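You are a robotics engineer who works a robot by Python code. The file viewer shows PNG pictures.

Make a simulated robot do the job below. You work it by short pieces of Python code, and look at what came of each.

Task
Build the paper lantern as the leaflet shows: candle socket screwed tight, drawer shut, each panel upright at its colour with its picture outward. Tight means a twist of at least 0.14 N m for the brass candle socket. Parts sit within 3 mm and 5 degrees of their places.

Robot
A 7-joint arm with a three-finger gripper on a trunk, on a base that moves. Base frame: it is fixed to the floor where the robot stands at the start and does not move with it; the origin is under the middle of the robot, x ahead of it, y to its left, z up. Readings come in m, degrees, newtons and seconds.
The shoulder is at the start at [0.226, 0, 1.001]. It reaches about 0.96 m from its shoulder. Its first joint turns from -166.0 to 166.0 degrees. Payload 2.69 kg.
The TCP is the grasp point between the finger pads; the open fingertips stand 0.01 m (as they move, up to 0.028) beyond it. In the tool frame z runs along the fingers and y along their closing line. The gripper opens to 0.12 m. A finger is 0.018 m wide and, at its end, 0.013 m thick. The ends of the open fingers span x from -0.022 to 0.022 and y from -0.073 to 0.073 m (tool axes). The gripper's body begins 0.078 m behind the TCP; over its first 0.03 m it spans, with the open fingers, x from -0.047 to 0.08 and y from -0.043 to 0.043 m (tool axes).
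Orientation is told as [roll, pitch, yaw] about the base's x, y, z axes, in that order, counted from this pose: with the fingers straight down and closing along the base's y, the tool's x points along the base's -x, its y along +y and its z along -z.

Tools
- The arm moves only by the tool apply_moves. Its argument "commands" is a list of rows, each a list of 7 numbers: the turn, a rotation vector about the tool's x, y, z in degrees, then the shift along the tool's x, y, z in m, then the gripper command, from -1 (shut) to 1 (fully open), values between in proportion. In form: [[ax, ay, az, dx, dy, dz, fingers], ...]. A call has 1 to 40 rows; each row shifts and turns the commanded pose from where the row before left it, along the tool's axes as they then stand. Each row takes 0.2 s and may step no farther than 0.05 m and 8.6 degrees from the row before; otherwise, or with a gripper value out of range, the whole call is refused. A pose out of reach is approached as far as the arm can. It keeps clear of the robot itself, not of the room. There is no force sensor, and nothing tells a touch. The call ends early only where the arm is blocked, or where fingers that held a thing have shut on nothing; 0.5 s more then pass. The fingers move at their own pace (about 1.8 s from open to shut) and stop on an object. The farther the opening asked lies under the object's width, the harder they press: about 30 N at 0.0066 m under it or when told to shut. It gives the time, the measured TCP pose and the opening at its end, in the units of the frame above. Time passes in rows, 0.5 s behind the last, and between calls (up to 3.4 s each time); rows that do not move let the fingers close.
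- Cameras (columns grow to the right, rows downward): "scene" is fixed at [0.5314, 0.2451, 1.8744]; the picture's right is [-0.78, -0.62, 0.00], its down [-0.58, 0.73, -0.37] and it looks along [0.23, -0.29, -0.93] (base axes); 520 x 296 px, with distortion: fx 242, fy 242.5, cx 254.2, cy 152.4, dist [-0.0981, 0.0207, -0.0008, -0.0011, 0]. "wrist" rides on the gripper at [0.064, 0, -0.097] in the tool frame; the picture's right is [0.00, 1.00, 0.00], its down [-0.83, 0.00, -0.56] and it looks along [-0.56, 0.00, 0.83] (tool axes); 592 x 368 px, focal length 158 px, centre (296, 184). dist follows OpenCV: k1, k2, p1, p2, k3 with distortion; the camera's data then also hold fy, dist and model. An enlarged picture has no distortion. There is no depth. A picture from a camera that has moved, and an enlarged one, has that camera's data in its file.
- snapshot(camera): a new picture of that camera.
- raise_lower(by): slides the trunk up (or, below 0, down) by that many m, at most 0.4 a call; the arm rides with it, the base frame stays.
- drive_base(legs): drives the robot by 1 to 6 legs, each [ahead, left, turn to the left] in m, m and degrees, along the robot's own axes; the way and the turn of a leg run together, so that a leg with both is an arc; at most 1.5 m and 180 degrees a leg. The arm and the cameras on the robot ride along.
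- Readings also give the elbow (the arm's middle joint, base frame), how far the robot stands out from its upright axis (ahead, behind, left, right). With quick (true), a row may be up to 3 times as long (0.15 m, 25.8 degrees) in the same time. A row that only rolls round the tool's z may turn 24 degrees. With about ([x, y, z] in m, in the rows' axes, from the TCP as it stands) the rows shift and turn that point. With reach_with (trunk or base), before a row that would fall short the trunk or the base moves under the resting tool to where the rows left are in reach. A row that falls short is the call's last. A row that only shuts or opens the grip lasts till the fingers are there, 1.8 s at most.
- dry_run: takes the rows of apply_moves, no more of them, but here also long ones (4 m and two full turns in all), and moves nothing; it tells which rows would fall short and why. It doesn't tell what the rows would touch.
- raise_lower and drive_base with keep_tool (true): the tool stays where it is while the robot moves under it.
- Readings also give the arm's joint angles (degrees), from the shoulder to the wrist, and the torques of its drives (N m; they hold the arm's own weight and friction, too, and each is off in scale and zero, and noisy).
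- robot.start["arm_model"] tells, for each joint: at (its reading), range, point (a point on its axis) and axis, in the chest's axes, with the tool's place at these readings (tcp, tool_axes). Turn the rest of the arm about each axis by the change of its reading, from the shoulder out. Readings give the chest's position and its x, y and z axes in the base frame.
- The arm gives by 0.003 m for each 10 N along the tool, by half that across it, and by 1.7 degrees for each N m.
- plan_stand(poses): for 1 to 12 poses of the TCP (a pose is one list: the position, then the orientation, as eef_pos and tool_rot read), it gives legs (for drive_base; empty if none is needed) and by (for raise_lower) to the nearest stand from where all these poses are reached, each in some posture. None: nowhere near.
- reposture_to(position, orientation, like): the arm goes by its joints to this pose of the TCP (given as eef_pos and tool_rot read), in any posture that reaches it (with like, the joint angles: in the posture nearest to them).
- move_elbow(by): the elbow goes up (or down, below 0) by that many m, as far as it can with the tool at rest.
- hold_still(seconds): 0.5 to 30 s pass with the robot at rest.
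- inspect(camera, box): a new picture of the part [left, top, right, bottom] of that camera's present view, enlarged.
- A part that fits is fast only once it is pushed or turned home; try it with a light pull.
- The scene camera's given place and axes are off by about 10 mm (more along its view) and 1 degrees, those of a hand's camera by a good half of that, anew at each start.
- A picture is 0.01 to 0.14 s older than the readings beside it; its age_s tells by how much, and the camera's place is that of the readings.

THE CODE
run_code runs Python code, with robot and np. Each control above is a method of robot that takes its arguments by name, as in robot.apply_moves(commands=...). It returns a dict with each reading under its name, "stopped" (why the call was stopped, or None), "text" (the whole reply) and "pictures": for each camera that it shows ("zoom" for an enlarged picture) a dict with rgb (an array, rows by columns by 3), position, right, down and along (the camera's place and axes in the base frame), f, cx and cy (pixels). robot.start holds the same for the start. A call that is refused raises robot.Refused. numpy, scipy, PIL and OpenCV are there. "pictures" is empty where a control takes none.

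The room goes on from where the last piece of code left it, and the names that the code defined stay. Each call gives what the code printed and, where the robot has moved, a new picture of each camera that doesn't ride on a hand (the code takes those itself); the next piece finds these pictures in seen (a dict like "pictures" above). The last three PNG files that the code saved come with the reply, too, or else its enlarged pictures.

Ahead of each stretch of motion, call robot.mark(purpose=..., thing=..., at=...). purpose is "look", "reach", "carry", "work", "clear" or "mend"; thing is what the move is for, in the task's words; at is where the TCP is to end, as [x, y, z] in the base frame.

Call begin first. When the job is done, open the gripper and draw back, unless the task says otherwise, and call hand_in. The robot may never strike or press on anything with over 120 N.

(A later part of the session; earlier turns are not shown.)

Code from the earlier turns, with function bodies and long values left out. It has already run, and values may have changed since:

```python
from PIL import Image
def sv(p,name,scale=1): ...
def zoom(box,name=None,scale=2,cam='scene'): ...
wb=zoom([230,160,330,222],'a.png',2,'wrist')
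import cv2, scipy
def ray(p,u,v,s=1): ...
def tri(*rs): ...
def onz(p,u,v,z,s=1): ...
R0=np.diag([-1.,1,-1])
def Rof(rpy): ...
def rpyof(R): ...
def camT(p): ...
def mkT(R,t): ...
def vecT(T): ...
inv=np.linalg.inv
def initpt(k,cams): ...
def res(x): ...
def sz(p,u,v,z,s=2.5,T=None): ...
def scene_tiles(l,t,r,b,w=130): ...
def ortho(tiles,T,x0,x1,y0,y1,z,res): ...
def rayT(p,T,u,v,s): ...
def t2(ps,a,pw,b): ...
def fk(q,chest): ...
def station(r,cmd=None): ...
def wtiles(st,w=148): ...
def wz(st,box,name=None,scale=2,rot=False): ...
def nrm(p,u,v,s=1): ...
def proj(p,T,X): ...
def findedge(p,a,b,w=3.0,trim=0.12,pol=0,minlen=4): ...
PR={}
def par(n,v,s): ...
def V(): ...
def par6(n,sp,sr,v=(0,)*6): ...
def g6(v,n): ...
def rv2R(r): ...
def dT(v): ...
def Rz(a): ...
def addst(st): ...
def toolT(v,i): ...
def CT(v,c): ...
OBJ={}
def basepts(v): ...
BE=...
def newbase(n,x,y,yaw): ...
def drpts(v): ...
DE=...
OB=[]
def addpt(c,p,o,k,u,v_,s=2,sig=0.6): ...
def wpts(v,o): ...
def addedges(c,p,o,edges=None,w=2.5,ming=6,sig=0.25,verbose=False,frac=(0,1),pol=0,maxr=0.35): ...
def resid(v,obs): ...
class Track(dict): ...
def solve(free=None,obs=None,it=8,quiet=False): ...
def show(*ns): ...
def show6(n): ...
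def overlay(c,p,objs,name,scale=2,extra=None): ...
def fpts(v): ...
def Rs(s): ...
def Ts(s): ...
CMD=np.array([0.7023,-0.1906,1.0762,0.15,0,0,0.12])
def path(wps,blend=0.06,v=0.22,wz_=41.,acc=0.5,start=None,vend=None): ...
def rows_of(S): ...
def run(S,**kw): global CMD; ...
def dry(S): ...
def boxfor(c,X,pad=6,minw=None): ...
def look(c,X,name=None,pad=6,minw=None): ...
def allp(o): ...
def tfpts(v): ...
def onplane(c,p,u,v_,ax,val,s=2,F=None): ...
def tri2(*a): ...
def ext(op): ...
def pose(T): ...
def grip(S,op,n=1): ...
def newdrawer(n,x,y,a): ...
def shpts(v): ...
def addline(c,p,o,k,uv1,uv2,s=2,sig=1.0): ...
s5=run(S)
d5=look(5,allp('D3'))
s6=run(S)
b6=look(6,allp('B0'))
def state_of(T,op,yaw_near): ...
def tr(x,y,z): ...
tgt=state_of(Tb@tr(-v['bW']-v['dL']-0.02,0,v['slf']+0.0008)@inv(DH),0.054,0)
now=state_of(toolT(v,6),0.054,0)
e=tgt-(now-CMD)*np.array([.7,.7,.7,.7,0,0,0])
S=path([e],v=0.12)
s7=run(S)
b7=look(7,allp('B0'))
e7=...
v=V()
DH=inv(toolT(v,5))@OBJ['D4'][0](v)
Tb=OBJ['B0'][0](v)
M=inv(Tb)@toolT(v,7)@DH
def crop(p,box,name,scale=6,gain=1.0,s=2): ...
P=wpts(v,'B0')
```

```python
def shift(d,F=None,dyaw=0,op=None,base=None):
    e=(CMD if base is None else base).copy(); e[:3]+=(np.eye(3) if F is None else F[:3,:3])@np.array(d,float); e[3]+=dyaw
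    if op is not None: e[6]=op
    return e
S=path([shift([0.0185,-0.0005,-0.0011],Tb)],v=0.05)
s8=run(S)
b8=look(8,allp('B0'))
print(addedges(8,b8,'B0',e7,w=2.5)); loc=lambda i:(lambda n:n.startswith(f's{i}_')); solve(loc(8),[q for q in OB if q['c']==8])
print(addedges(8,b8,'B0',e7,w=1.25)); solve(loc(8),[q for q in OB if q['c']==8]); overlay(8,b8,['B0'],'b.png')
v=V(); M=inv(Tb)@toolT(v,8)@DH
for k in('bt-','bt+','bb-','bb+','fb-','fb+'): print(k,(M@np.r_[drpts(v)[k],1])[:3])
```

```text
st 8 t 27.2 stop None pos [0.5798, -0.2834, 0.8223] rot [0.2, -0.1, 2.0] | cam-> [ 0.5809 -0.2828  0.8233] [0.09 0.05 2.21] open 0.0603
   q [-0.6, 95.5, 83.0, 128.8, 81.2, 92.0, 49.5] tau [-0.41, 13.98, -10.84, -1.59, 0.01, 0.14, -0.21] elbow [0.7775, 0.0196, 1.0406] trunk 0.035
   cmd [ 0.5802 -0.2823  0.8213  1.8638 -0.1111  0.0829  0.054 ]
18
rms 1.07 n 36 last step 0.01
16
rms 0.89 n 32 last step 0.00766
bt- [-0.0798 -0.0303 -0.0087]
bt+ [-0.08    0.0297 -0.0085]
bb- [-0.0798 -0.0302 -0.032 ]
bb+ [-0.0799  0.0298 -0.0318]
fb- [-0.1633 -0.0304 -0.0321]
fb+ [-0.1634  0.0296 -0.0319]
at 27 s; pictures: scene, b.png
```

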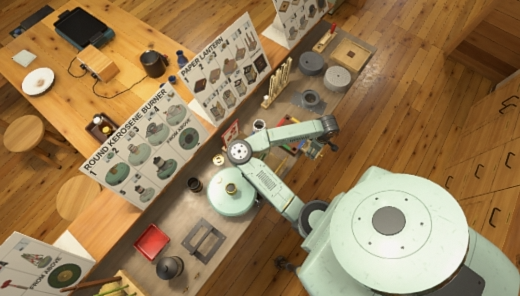

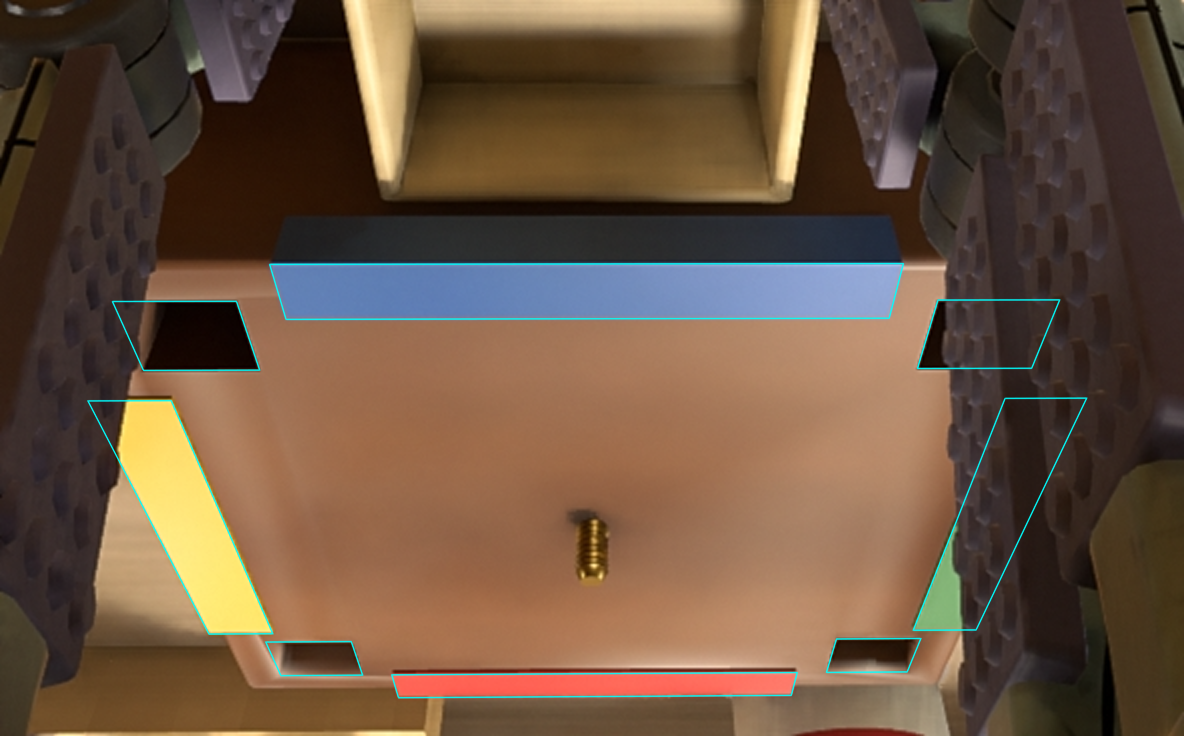

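```python
S=path([shift([0.0012,0.0002,-0.0006],Tb),shift([0.008,0.0002,-0.0006],Tb),shift([0.033,0.0002,-0.0005],Tb)],v=[0.006,0.02,0.04],blend=0.0005)
robot.mark(purpose='work',thing='drawer',at=[float(x) for x in S[-1,:3]])
s9=run(S)
b9=look(9,allp('B0')); overlay(9,b9,['B0'],'b.png'); sv(s9['w'],'a.png',2)
```

```text
st 9 t 29.1 stop None pos [0.6056, -0.2812, 0.8177] rot [0.1, 1.1, 1.8] | cam-> [ 0.6066 -0.2808  0.8195] [-0.04  1.11  2.16] open 0.0603
   q [-3.7, 94.6, 83.5, 126.6, 81.4, 91.7, 54.9] tau [-7.21, 19.58, -12.52, -6.32, 3.58, 2.81, -0.11] elbow [0.7803, 0.0387, 1.0355] trunk 0.035
   cmd [ 0.6132 -0.281   0.8208  1.8638 -0.1111  0.0829  0.054 ]
at 29 s; pictures: scene, b.png, a.png
```

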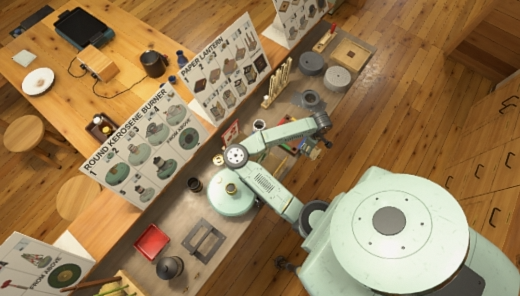

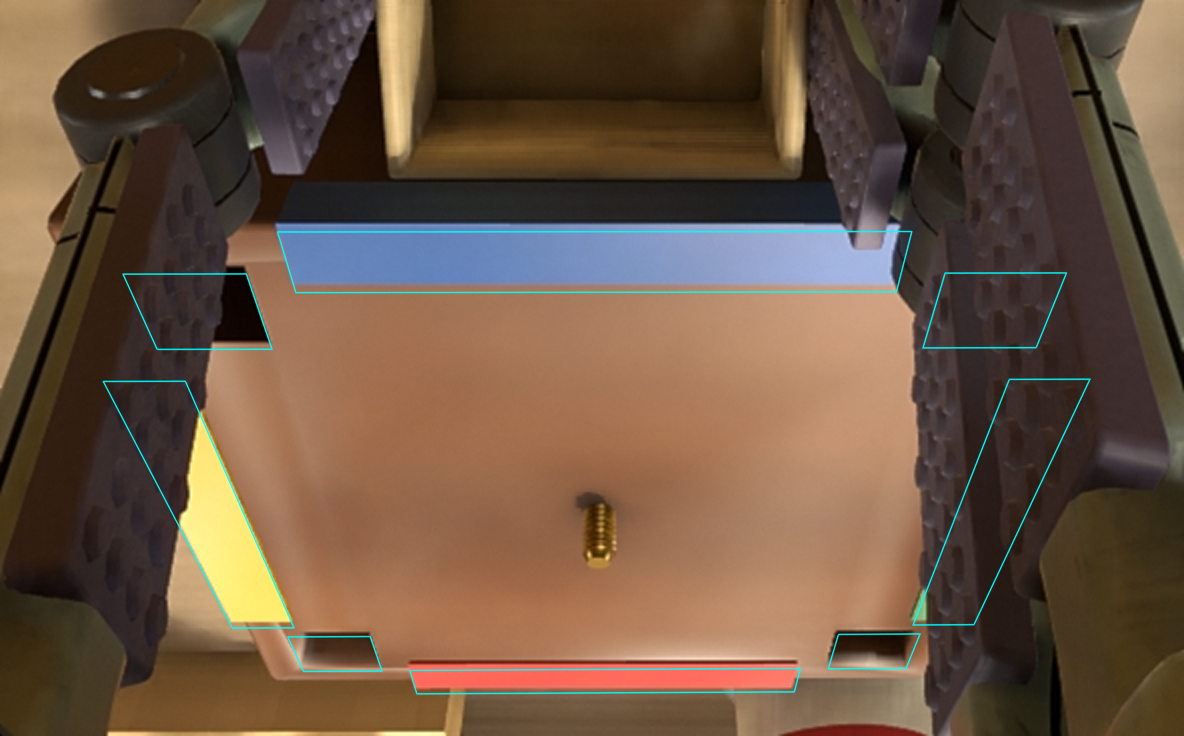

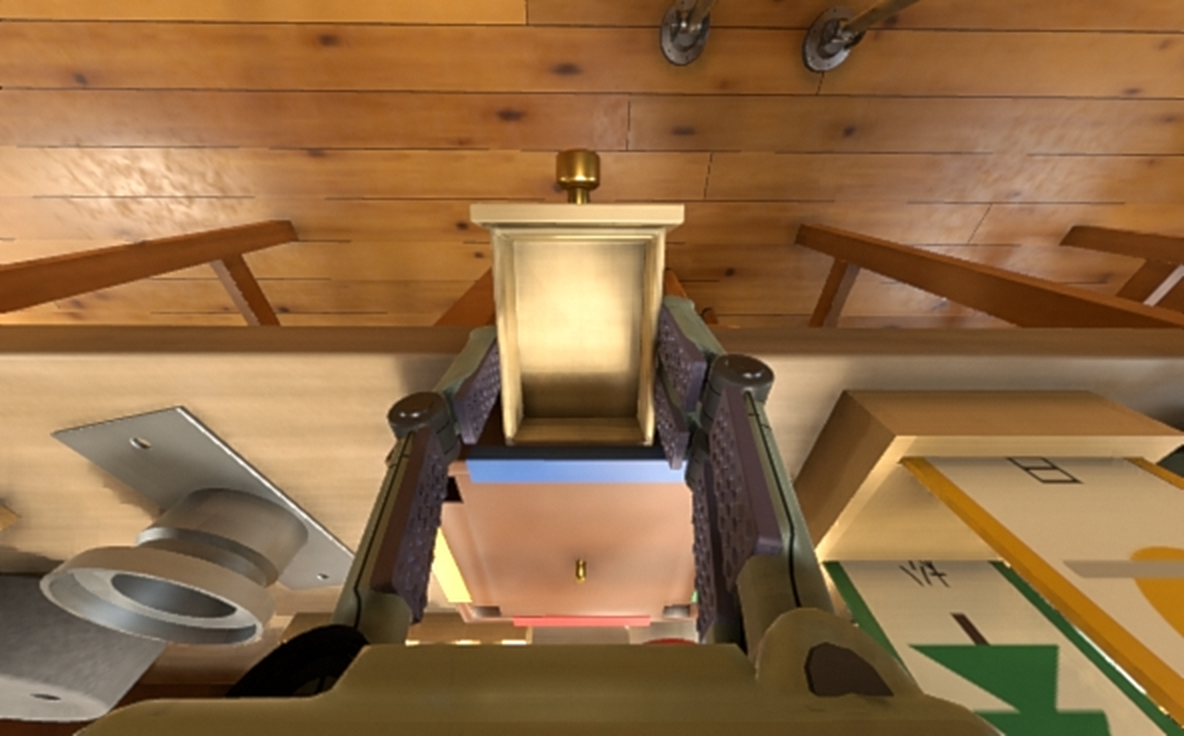

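```python
def newheld(n,T0,ptsf,edges,sp=0.01,sr=10):
    par6(n+'_',sp,sr); T0=T0.copy(); OBJ[n]=(lambda v:T0@dT(g6(v,n+'_')),ptsf,edges)
newheld('DH',DH,drpts,DE)
v=V();P=wpts(v,'B0')
def intool(i,segs):
    Ti=inv(toolT(V(),i)); return [((Ti@np.r_[a,1])[:3],(Ti@np.r_[b,1])[:3]) for a,b in segs]
slot=[(P['st-'],P['st+']),(P['sf-'],P['st-']),(P['sf+'],P['st+'])]
overlay('T',b7,['DH'],'a.png',extra=intool(7,slot)); overlay('T',b8,['DH'],'b.png',extra=intool(8,slot))
h9=wz(s9,[190,70,390,240],'c.png')
```

```text
at 29 s; pictures: a.png, b.png, c.png
```

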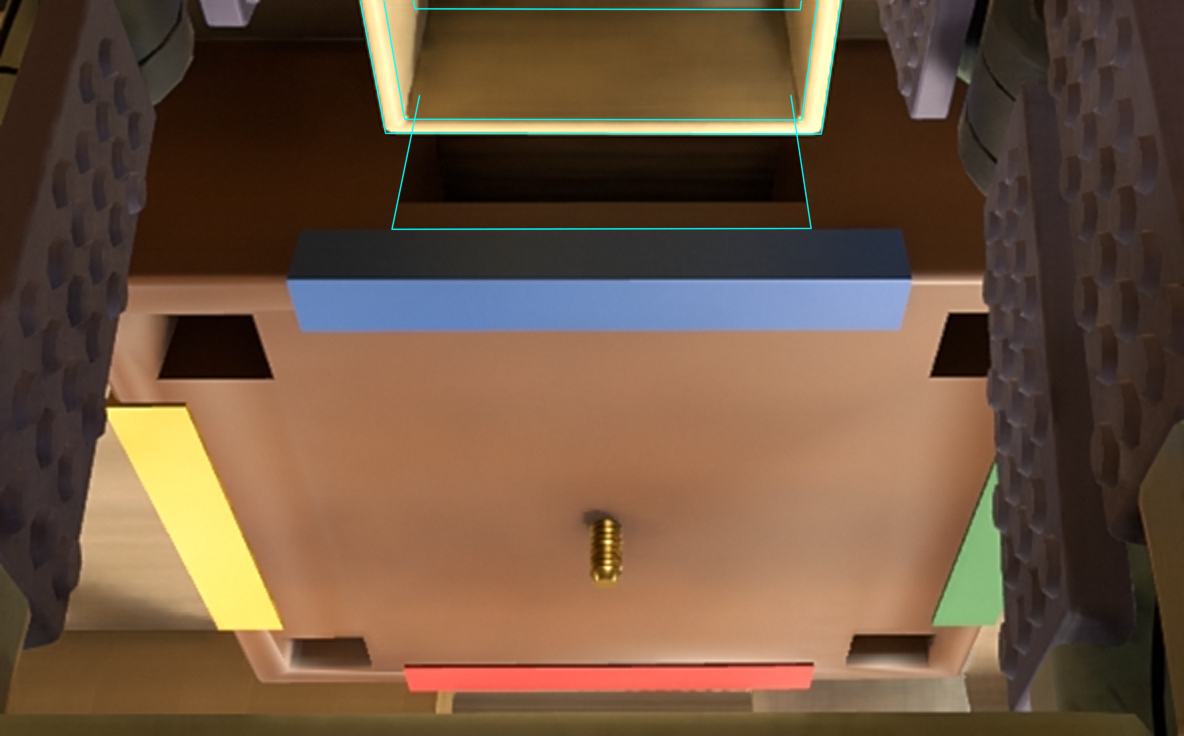

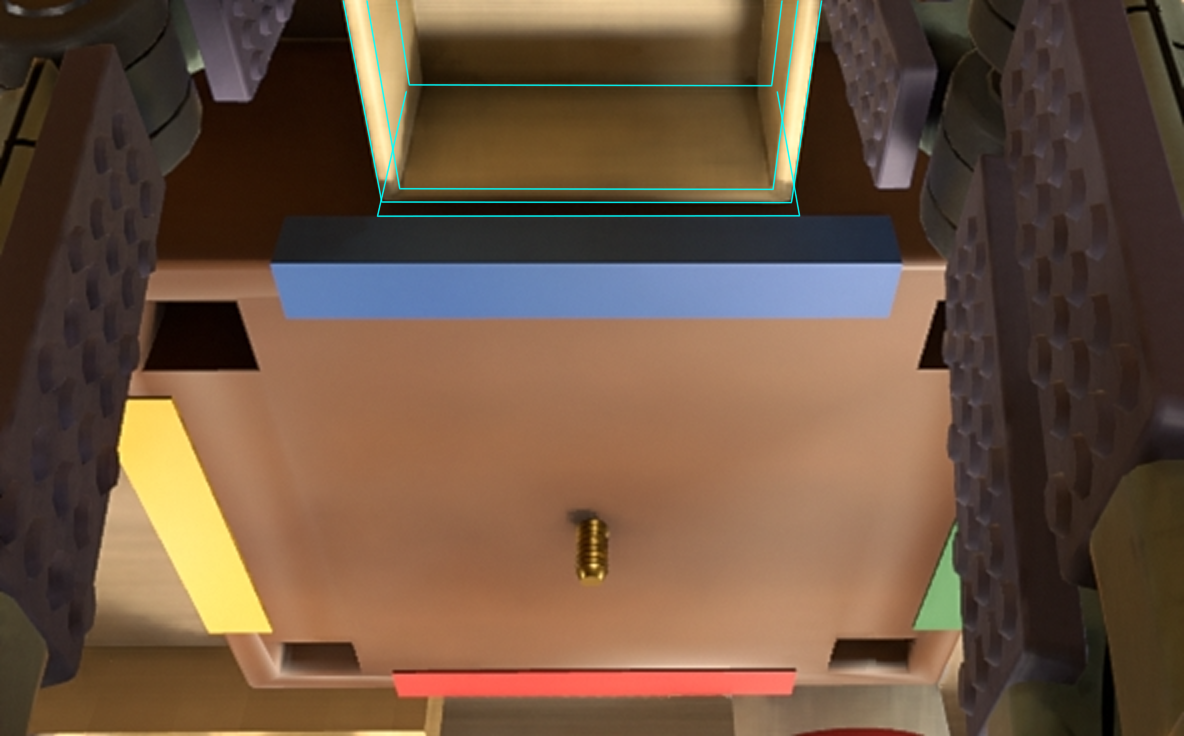

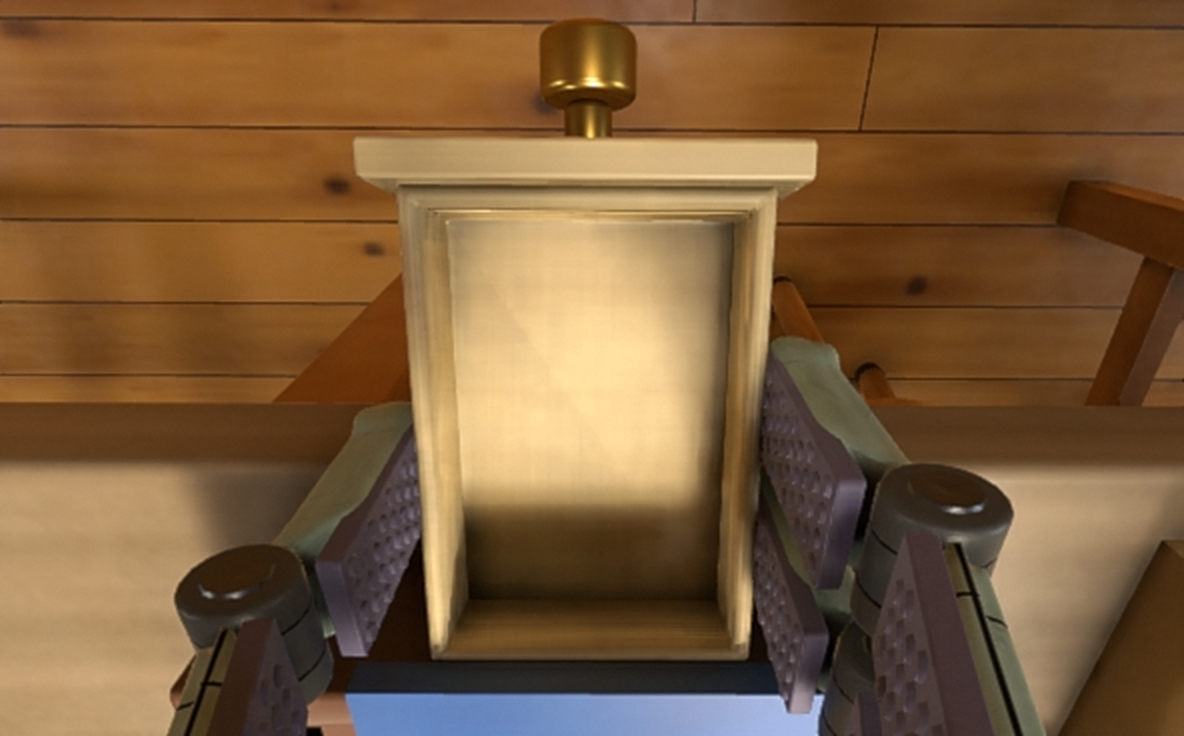

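```python
OB[:]=[q for q in OB if not(q['o']=='B0' and q['k'][0][:2] in('sf','st') and q['k'][0]!='stud')]
par('slt',-.012,.003);par('slf',-.038,.003)
print(addedges(7,b7,'B0',[('st-','st+'),('sf-','st-',(0.6,1)),('sf+','st+',(0.6,1))],w=2,ming=1,maxr=0.6,verbose=True))
print(addedges(0,wb,'B0',[('st-','st+')],w=1.5,ming=1,verbose=True))
for n,uv in {'bt+':(748,659),'bt-':(431,659),'pot-':(353,138),'pot+':(817,140),'ft-':(398,193),'ft+':(778,196)}.items(): addpt('T',h9,'DH',n,*uv,2,1.)
fr=lambda pre:(lambda n:n.startswith(pre)); ob=lambda o:[q for q in OB if q['o']==o]
solve(fr('DH_'),ob('DH'),it=12)
print(addedges('T',h9,'DH',DE[:4],w=2,sig=0.6,ming=3,verbose=True)); solve(fr('DH_'),ob('DH'))
solve(); show('slt','slf','slw','bW','bH'); show6('DH_'); show6('X')
v=V();P=wpts(v,'B0'); slot=[(P['st-'],P['st+']),(P['sf-'],P['st-']),(P['sf+'],P['st+']),(P['sf-'],P['sf+'])]
overlay('T',h9,['DH'],'a.png'); overlay(7,b7,[],'b.png',extra=slot)
wb2=dict(wb); wb2['rgb']=np.clip(wb['rgb'].astype(float)*3,0,255); overlay(0,wb2,[],'c.png',extra=slot)
print({k:np.round(x,4) for k,x in wpts(v,'DH').items() if k in('bt+','bb+','fb+','ft+','bt-','bb-')})
```

```text
('st-', 'st+') (28.0, 0.04)
('sf-', 'st-', (0.6, 1)) (12.4, 0.12)
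('sf+', 'st+', (0.6, 1)) (22.1, 0.06)
3
('st-', 'st+') (22.7, 0.09)
1
rms 1.02 n 12 last step 0.00158
('bt-', 'bt+') (42.8, 0.03)
('bt-', 'ft-') (56.9, 0.27)
('bt+', 'ft+') (45.3, 0.34)
('pot-', 'pot+') (45.9, 0.12)
4
rms 0.84 n 20 last step 0.000132
rms 0.78 n 606 last step 0.0301
slt=-0.0121(0.0001)  slf=-0.0380(0.0030)  slw=0.0310(0.0001)  bW=0.0780(0.0001)  bH=0.0442(0.0002)
DH_ [-14.43   0.04 -18.86] [  0.13 -17.54   0.05] sd [0.39 0.23 0.75] [0.55 0.42 0.14]
X [ 4.08 -5.73  5.  ] [ 0.3   0.4  -0.09] sd [0.17 0.3  0.63] [0.04 0.05 0.05]
{'bt-': array([-0.0328, -0.0303,  0.0022]), 'bb-': array([-0.0398, -0.0302,  0.0244]), 'bt+': array([-0.0328,  0.0298,  0.002 ]), 'bb+': array([-0.0398,  0.0299,  0.0242]), 'ft+': array([0.0467, 0.03  , 0.0272]), 'fb+': array([0.0396, 0.0301, 0.0494])}
at 29 s; pictures: a.png, b.png, c.png
```

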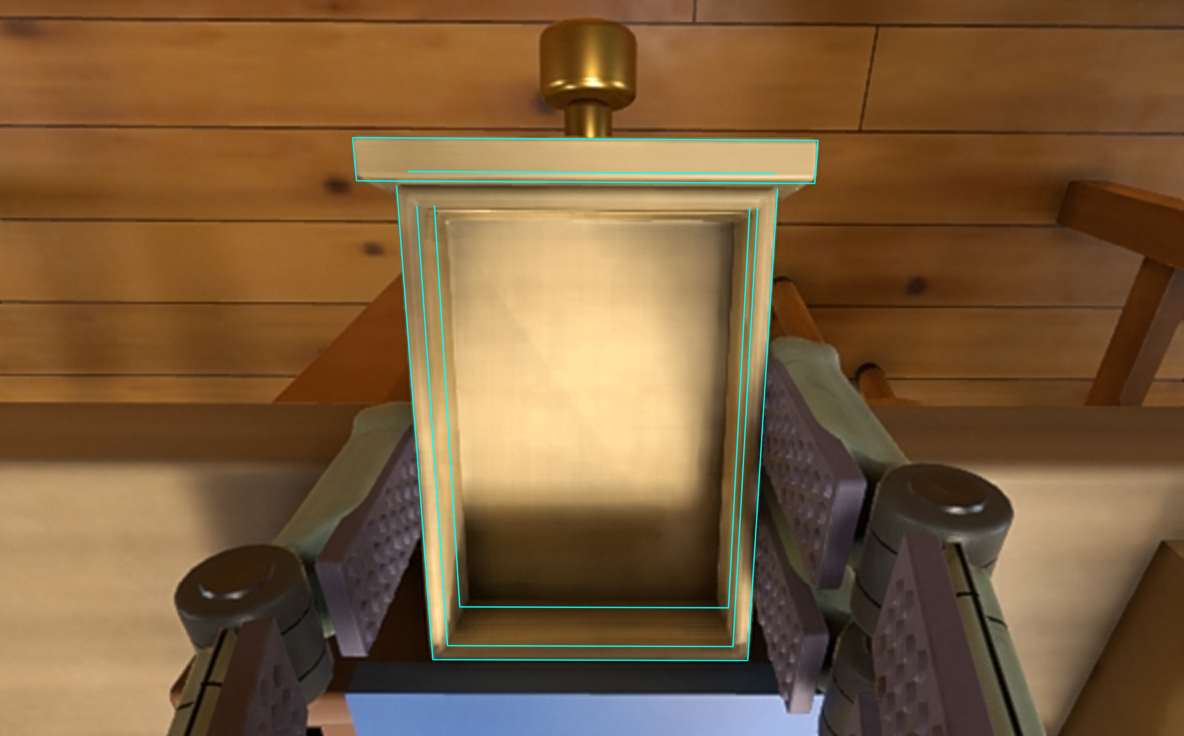

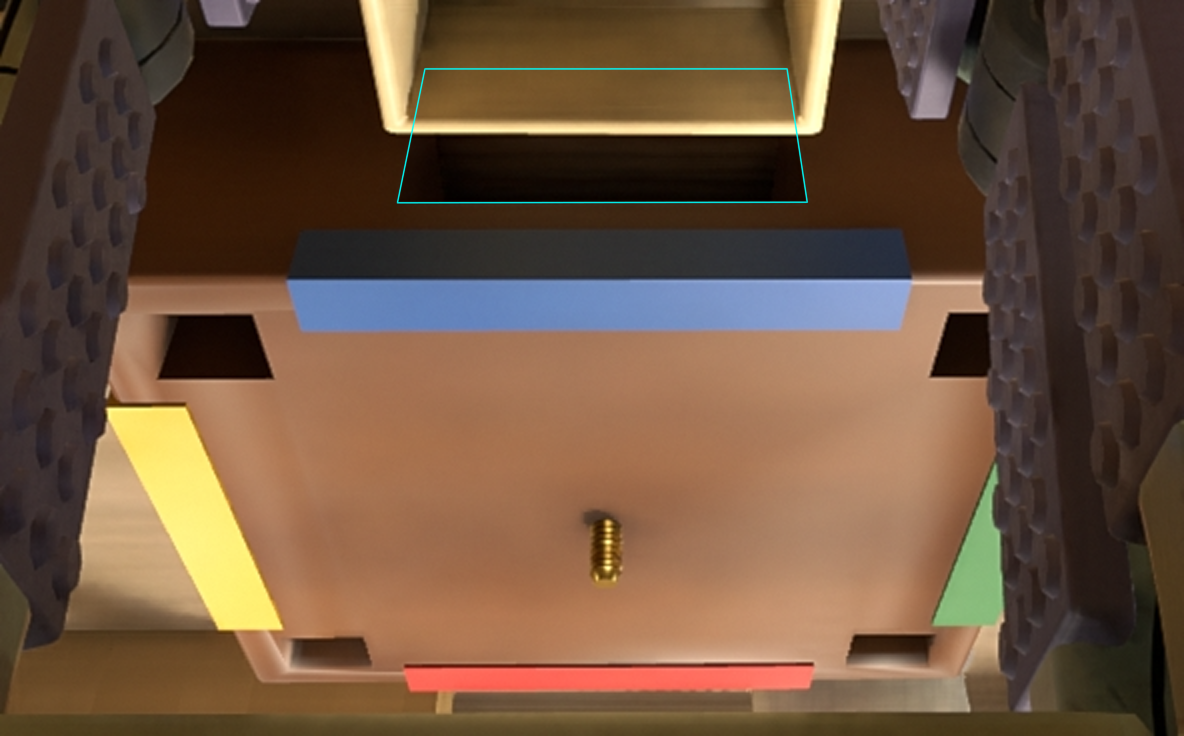

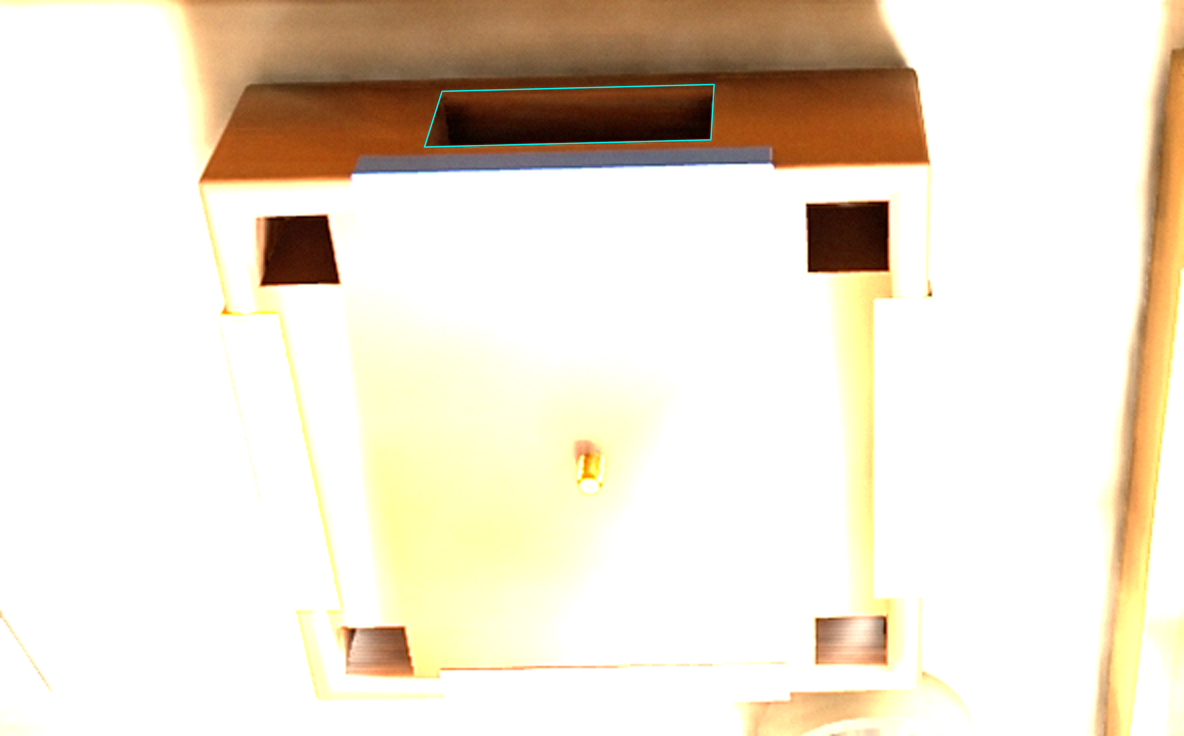

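```python
v=V(); H=OBJ['DH'][0](v)
TD=mkT(Rz(1.85),[0.645,-0.422,v['zt']])
e=state_of(TD@inv(H),0.054,0); print(e)
up=lambda s,dz,op=None:shift([0,0,dz],base=s,op=op)
w1=shift([-0.04,0,0.001],Tb); w2=e.copy(); w2[:3]=[0.575,-0.41,0.835]; w2[4:6]*=0.8
S=path([w1,w2,shift([-0.02,0,0.022],base=e),up(e,0.012)],v=[0.08,0.16,0.14,0.06],blend=[0.012,0.025,0.015])
dry(S); print(S)
robot.mark(purpose='mend',thing='drawer',at=[float(x) for x in e[:3]])
s10=run(S); sv(s10['w'],'a.png',2)
h10=wz(s10,[190,70,390,240]); overlay('T',h10,['DH'],'b.png')
```

```text
[ 0.6977 -0.4201  0.8149  1.9006 -0.7989 17.6093  0.054 ]
Traceback (most recent call last):
  File "code30", line 7, in <module>
    S=path([w1,w2,shift([-0.02,0,0.022],base=e),up(e,0.012)],v=[0.08,0.16,0.14,0.06],blend=[0.012,0.025,0.015])
  File "code15", line 22, in path
    vs=np.ones(len(wps))*v; bl=np.ones(len(wps))*blend
                               ~~~~~~~~~~~~~~~~~^~~~~~
ValueError: operands could not be broadcast together with shapes (4,) (3,)
at 29 s; pictures: none, as the robot has not moved
```

```python
S=path([w1,w2,shift([-0.02,0,0.022],base=e),up(e,0.008)],v=[0.08,0.16,0.14,0.06],blend=[0.012,0.025,0.015,0])
dry(S); print(S)
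robot.mark(purpose='mend',thing='drawer',at=[float(x) for x in e[:3]])
s10=run(S); sv(s10['w'],'a.png',2)
h10=wz(s10,[190,70,390,240]); overlay('T',h10,['DH'],'b.png')
```

```text
13 rows: every row is in reach
[[ 0.6132 -0.281   0.8208  1.8638 -0.1111  0.0829  0.054 ]
 [ 0.6046 -0.2813  0.821   1.8638 -0.1111  0.0829  0.054 ]
 [ 0.5895 -0.2818  0.8214  1.8638 -0.1111  0.0829  0.054 ]
 [ 0.5741 -0.289   0.8224  1.8657 -0.1387  0.816   0.054 ]
 [ 0.5737 -0.3183  0.8255  1.8742 -0.2601  4.0349  0.054 ]
 [ 0.5741 -0.3483  0.8286  1.8828 -0.3841  7.3234  0.054 ]
 [ 0.5746 -0.3783  0.8317  1.8915 -0.508  10.6118  0.054 ]
 [ 0.5822 -0.4055  0.8346  1.8991 -0.6288 13.7651  0.054 ]
 [ 0.6074 -0.4132  0.8356  1.9006 -0.6895 15.1983  0.054 ]
 [ 0.6336 -0.4158  0.8361  1.9006 -0.7303 16.0982  0.054 ]
 [ 0.6599 -0.4183  0.8365  1.9006 -0.7711 16.9981  0.054 ]
 [ 0.6807 -0.4199  0.8336  1.9006 -0.7964 17.5555  0.054 ]
 [ 0.6914 -0.4201  0.8273  1.9006 -0.7989 17.6093  0.054 ]
 [ 0.6977 -0.4201  0.8229  1.9006 -0.7989 17.6093  0.054 ]]
st 10 t 32.8 stop None pos [0.6984, -0.4198, 0.8236] rot [-0.5, 17.6, 1.8] | cam-> [ 0.698  -0.4204  0.8238] [-0.35 17.56  2.19] open 0.0603
   q [12.0, 89.0, 81.8, 83.3, 74.5, 95.1, 81.2] tau [-0.28, 20.45, -11.72, -0.28, -0.44, 0.08, -0.22] elbow [0.7615, -0.0581, 1.001] trunk 0.035
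   cmd [ 0.6977 -0.4201  0.8229  1.9006 -0.7989 17.6093  0.054 ]
at 33 s; pictures: scene, a.png, b.png
```

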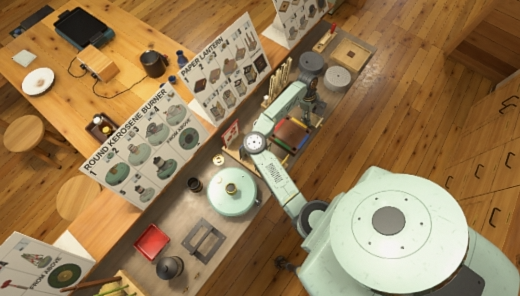

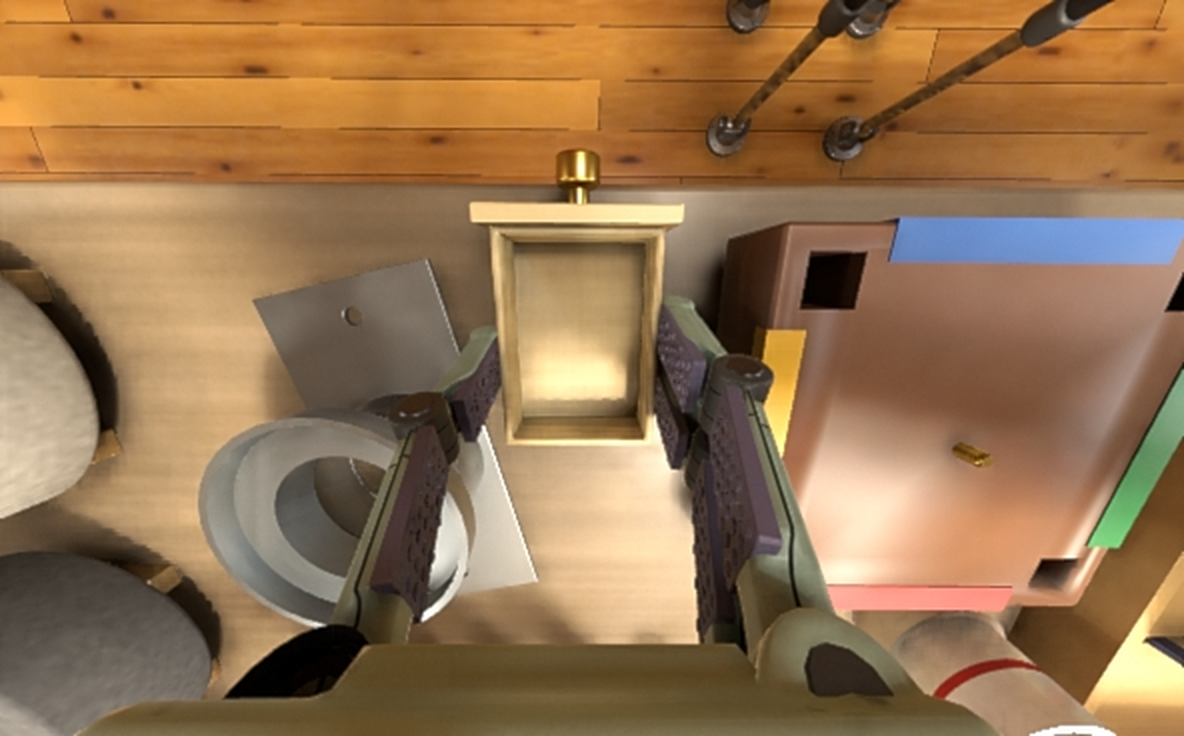

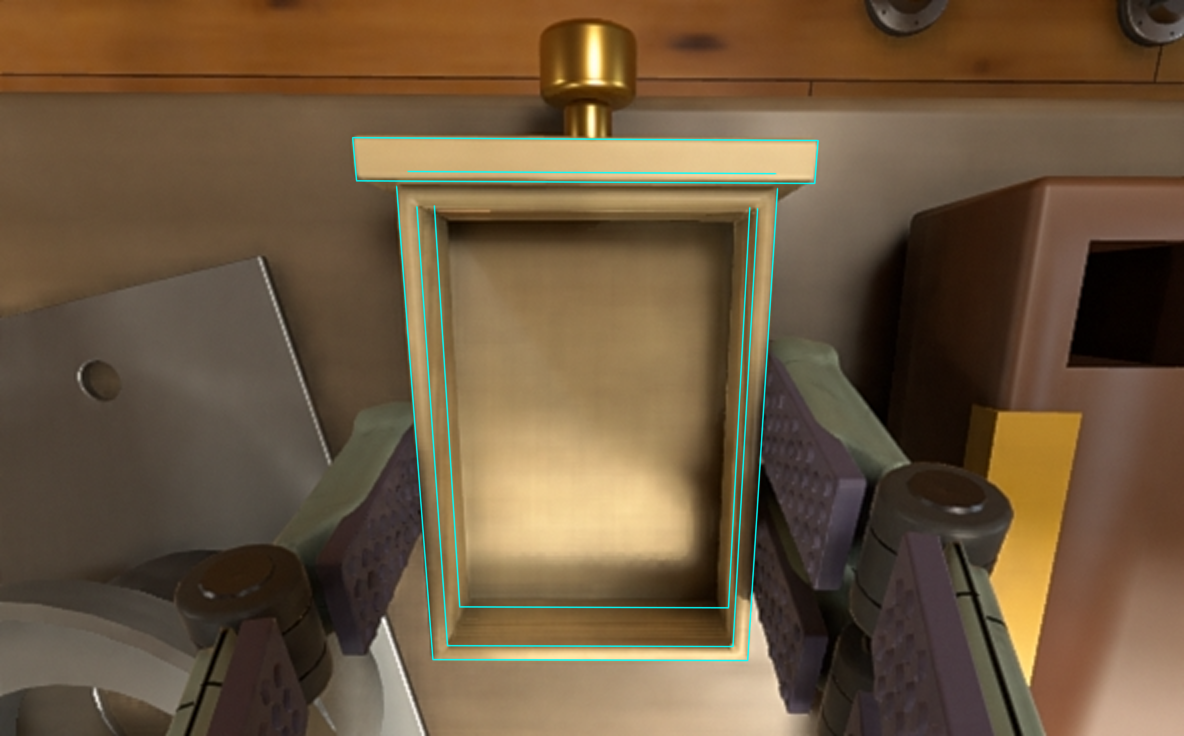

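```python
zs10=zoom([210,110,310,185],'c.png',2)
print(addedges(10,s10['w'],'B0',[e for e in BE if e[0][:2] in('h2','h0')]+[('bo-','bo+'),('bi+','bi-'),('bo+','bi+'),('yi-','yo-'),('gi-','go-'),('gi+','gi-'),('ro-','ro+',(0.2,1))],w=2))
r=robot.move_elbow(by=0.07); print(r['text'])
dn=shift([0,0,-0.0092]); dn[4]=-1.0
S=path([dn],v=0.03); S=grip(S,0.072)
TDn=TD@tr(0.0265,0,0)
e2=np.r_[TDn[0,3],TDn[1,3],0.8098,1.75,-0.15,0,0.072]
mid=(S[-1]+e2)/2; mid[2]+=0.003
S=np.vstack([S,path([mid,e2],start=S[-1],v=0.06,wz_=25)[1:]])
s11=run(S); sv(s11['w'],'a.png',2)
newdrawer('D5',0.645,-0.422,1.85)
d11=look(11,allp('D5')); overlay(11,d11,['D5'],'b.png')
```

```text
15
t: 33.8
eef_pos: [0.6983, -0.4199, 0.8236]
tool_rot: [-0.5, 17.6, 1.8]
opening: 0.0603
joint angles: [11.7, 100.7, 95.0, 83.2, 61.2, 84.4, 85.6]
joint torques: [-0.76, 19.67, -11.81, -1.52, -0.43, 0.17, -0.14]
elbow: [0.7557, -0.0546, 1.0623]
trunk travel left (down, up): [-0.578, 0.035]
robot x, y, heading: [0.1948, 0.0485, 0.1]
stands out: [0.646, 0.306, 0.306, 0.522]
chest position: [0.3186, 0.0497, 1.001]
chest axes: [[1.0, 0.0023, 0.0002], [-0.0023, 1.0, 0.0], [-0.0002, 0.0, 1.0]]
st 11 t 36.0 stop None pos [0.6714, -0.4219, 0.8118] rot [-0.3, 0.2, 1.9] | cam-> [ 0.6717 -0.4198  0.8125] [-0.33  0.25  2.11] open 0.0717
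   q [14.7, 107.7, 99.6, 95.6, 72.9, 78.9, 71.1] tau [-0.64, 18.97, -11.24, -2.73, 0.11, 0.21, -0.19] elbow [0.7443, -0.0697, 1.1049] trunk 0.035
   cmd [ 0.6715 -0.4211  0.8098  1.75   -0.15    0.      0.072 ]
at 36 s; pictures: scene, c.png, a.png, b.png
```

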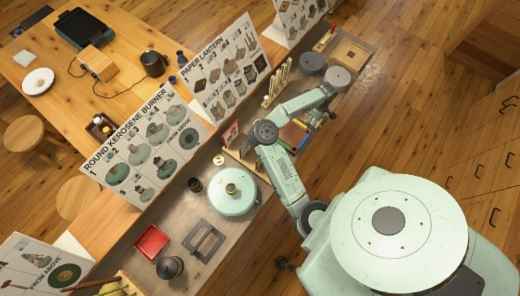

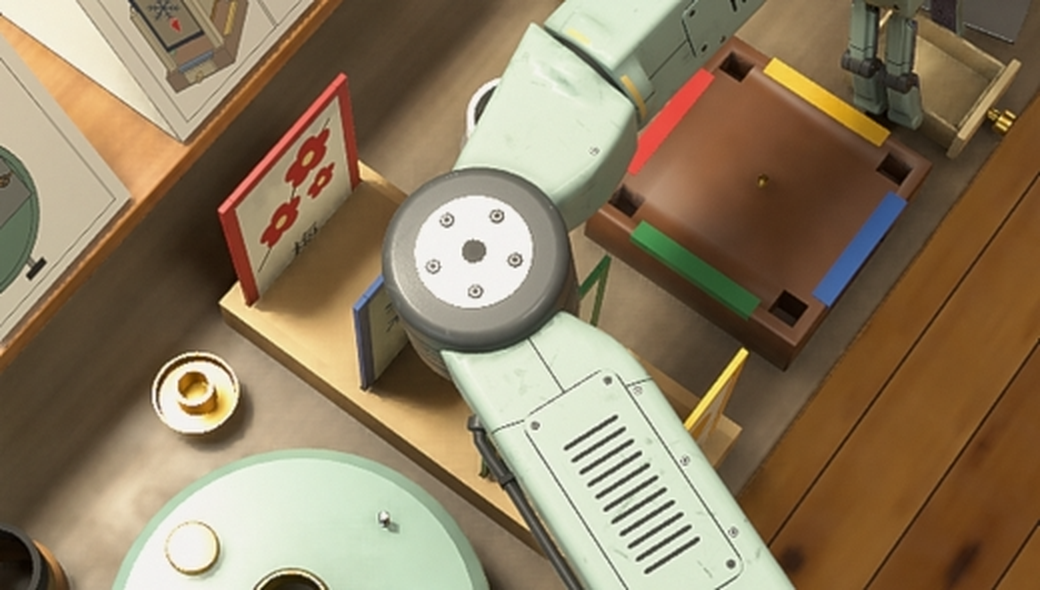

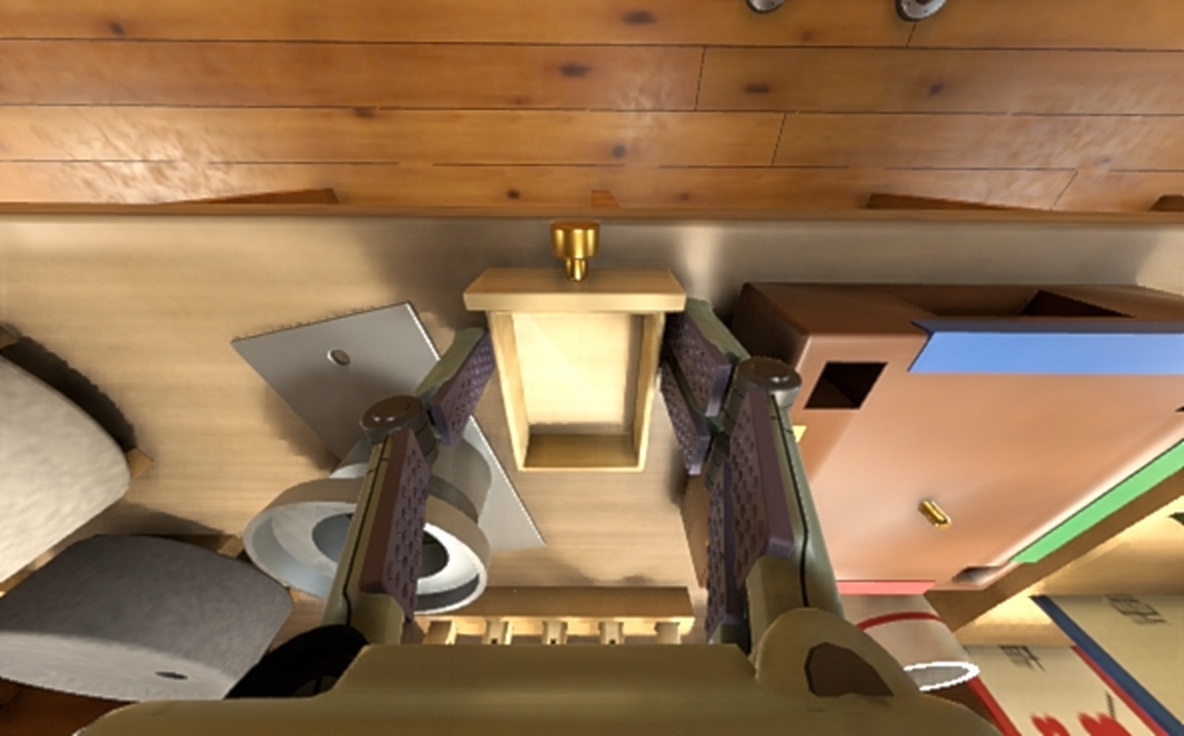

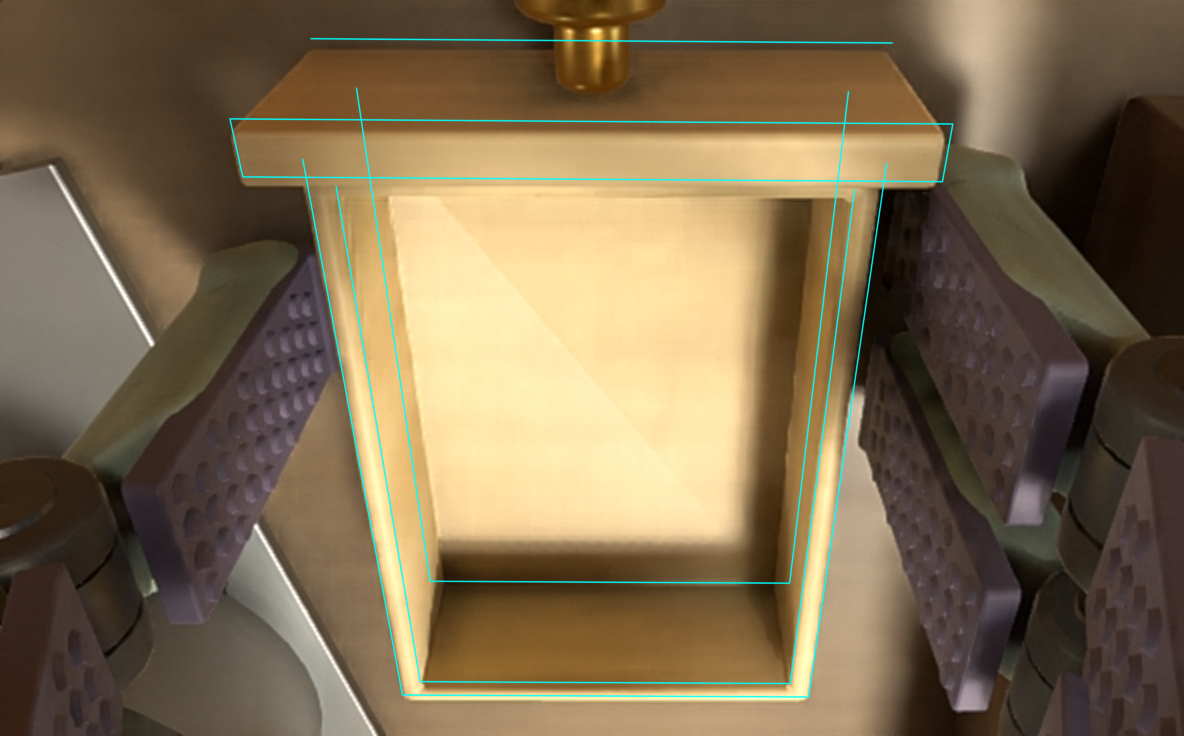

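```python
S=grip(np.array([CMD]),0.053)
s12=run(S)
e12=[('h20','h21'),('h21','h22'),('h22','h23'),('h23','h20'),('bo-','bo+'),('bi+','bi-'),('bo+','bi+'),('gi+','gi-'),('go-','go+'),('ro-','ro+',(0.55,1)),('d1','d2')]
def localize(i,p,edges,o='B0',w=2.5,**k):
    n=addedges(i,p,o,edges,w=w,**k); solve(loc(i),[q for q in OB if q['c']==i],quiet=True)
    n=addedges(i,p,o,edges,w=1.25,**k); solve(loc(i),[q for q in OB if q['c']==i]); print('edges',n,'tool',pose(toolT(V(),i)))
b12=wz(s12,[360,130,592,305])
localize(12,b12,e12,w=3.5); overlay(12,b12,['B0'],'a.png',extra=slot)
d12=look(12,allp('D5')); PR['D5x'][0]+=0.001
eD=[('bt-','bt+'),('bt-','ft-',(0,0.9)),('bt+','ft+',(0,0.8)),('pot-','pot+'),('pob-','pob+')]
for w in(3.5,1.5): print(addedges(12,d12,'D5',eD,w=w,sig=0.8)); solve(fr('D5'),ob('D5'))
overlay(12,d12,['D5'],'b.png')
v=V(); DH2=inv(toolT(v,12))@OBJ['D5'][0](v); print('drawer in hand',DH2[:3,3],rpyof(DH2[:3,:3]))
```

```text
st 12 t 37.1 stop None pos [0.6715, -0.422, 0.8119] rot [-0.4, 0.2, 2.0] | cam-> [ 0.6717 -0.4199  0.8126] [-0.4   0.17  2.11] open 0.0609
   q [14.6, 107.7, 99.5, 95.6, 73.0, 78.8, 71.1] tau [-0.62, 18.56, -11.42, -2.67, -0.01, 0.2, -0.2] elbow [0.7443, -0.0697, 1.1049] trunk 0.035
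   cmd [ 0.6715 -0.4211  0.8098  1.75   -0.15    0.      0.053 ]
rms 0.78 n 22 last step 0.000109
edges 11 tool (array([ 0.6719, -0.421 ,  0.8121]), array([-0.4 ,  0.12,  1.97]))
3
rms 0.31 n 6 last step 4.51e-08
4
rms 0.29 n 8 last step 2.95e-08
drawer in hand [ 0.0255 -0.0002  0.0325] [-0.3965 -0.1245 -0.0297]
at 37 s; pictures: scene, a.png, b.png
```

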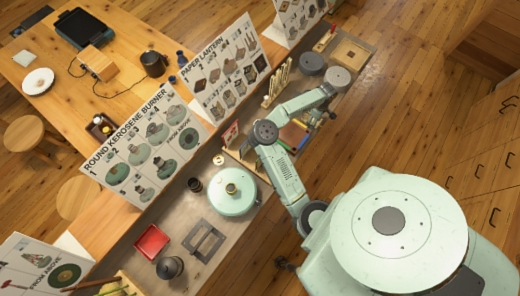

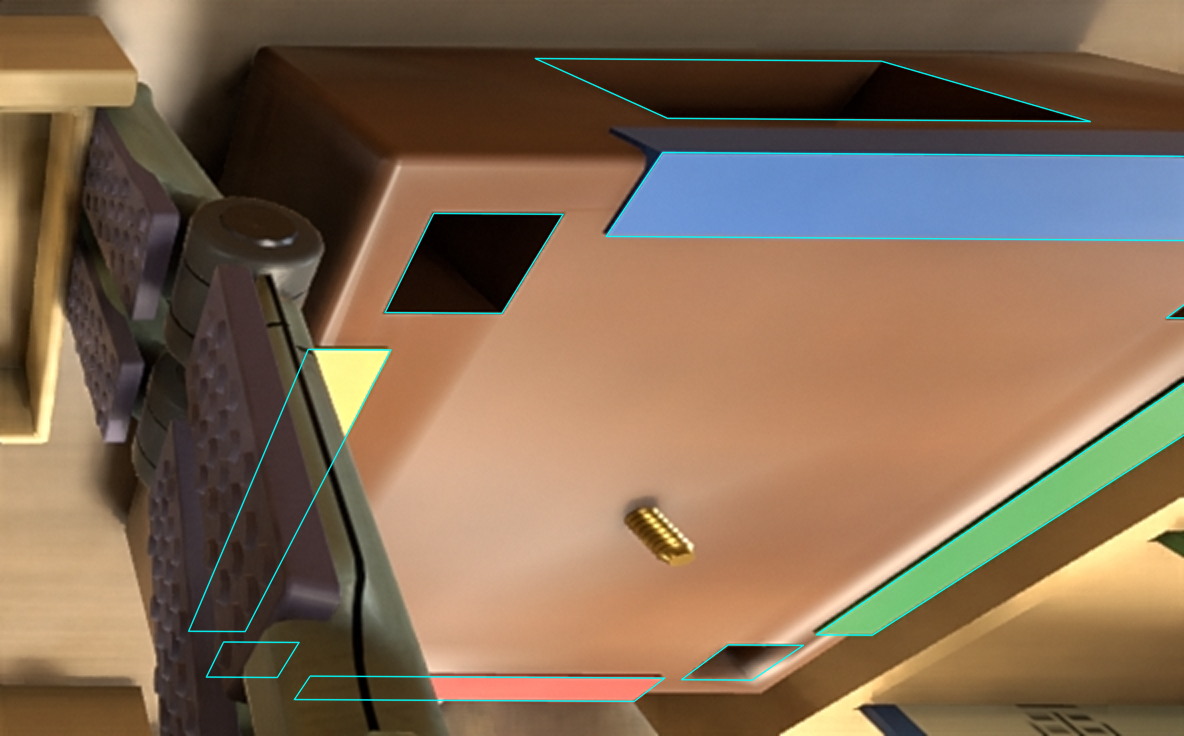

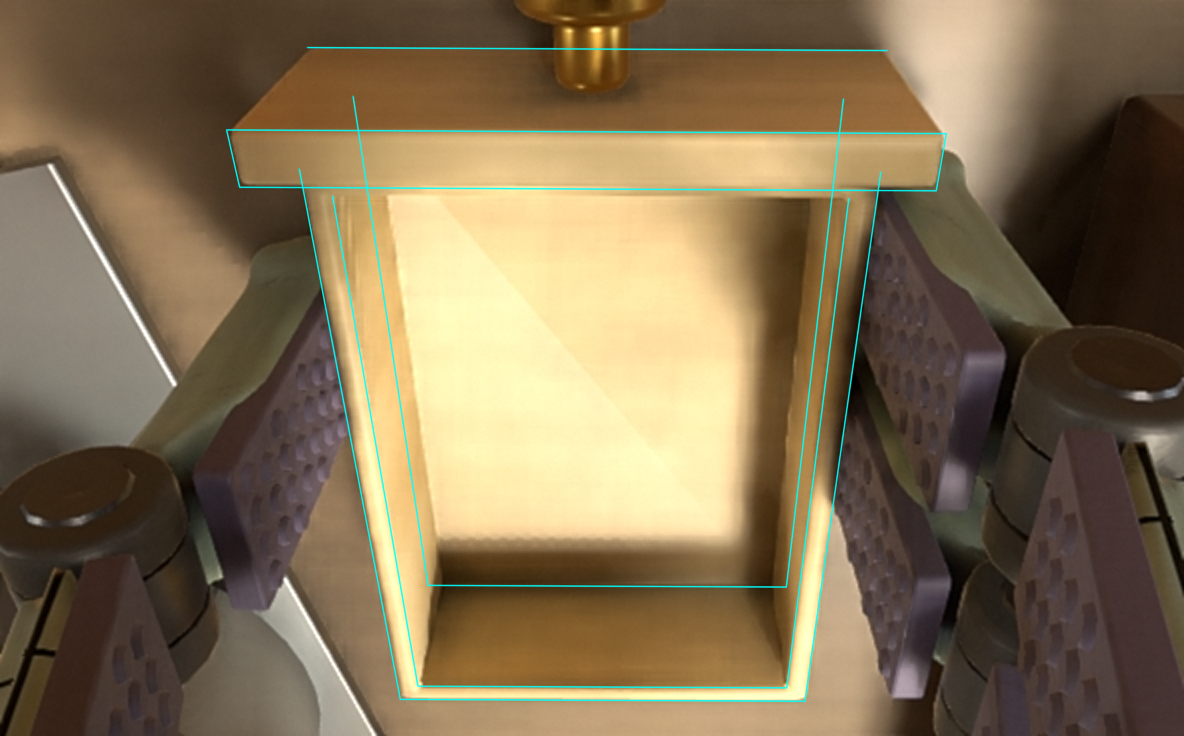

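```python
Tb=OBJ['B0'][0](v)
tg=lambda gap:state_of(Tb@tr(-v['bW']-v['dL']-gap,0,-0.0372)@inv(DH2),0.053,0)
e=tg(0.006); e[:4]-=[0.0005,0,0.0005,0.15]; print(e)
S=path([shift([-0.01,0,0.012]),shift([-0.112,0,0.012]),shift([-0.022,0,0.001],Tb,base=e),e],v=[0.08,0.18,0.18,0.04],blend=[0.008,0.025,0.014,0])
robot.mark(purpose='mend',thing='drawer',at=[float(x) for x in e[:3]])
s13=run(S)
b13=look(13,allp('B0')); localize(13,b13,e7)
OBJ['DH2']=(lambda v:DH2,drpts,DE[:3])
def rel(i):
    v=V(); M=inv(Tb)@toolT(v,i)@DH2
    for k in('bt-','bt+','bb-','bb+','fb-','fb+'): print(k,(M@np.r_[drpts(v)[k],1])[:3])
rel(13)
def bright(p,g): q=dict(p); q['rgb']=np.clip(255*(p['rgb']/255.)**g,0,255); return q
overlay('T',bright(b13,0.6),['DH2'],'a.png',extra=intool(13,slot)); crop(bright(b13,0.6),(300,80,900,300),'b.png',4)
```

```text
[ 0.5766 -0.2817  0.8186  1.668  -0.4003  0.1117  0.053 ]
st 13 t 39.7 stop None pos [0.5759, -0.283, 0.8197] rot [-0.3, 0.1, 1.9] | cam-> [ 0.5756 -0.2826  0.8192] [-0.34  0.25  2.11] open 0.0609
   q [-1.3, 106.5, 88.3, 129.5, 76.1, 80.5, 50.9] tau [0.06, 12.68, -9.82, -2.3, 0.03, 0.14, -0.19] elbow [0.7653, 0.0235, 1.1038] trunk 0.035
   cmd [ 0.5766 -0.2817  0.8186  1.668  -0.4003  0.1117  0.053 ]
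rms 0.82 n 32 last step 0.00715
edges 16 tool (array([ 0.5759, -0.2825,  0.8199]), array([-0.34,  0.18,  1.97]))
bt- [-0.0851 -0.0306 -0.0132]
bt+ [-0.0852  0.0295 -0.0131]
bb- [-0.0851 -0.0306 -0.0365]
bb+ [-0.0852  0.0295 -0.0364]
fb- [-0.1684 -0.0308 -0.0364]
fb+ [-0.1686  0.0293 -0.0363]
at 40 s; pictures: scene, a.png, b.png
```

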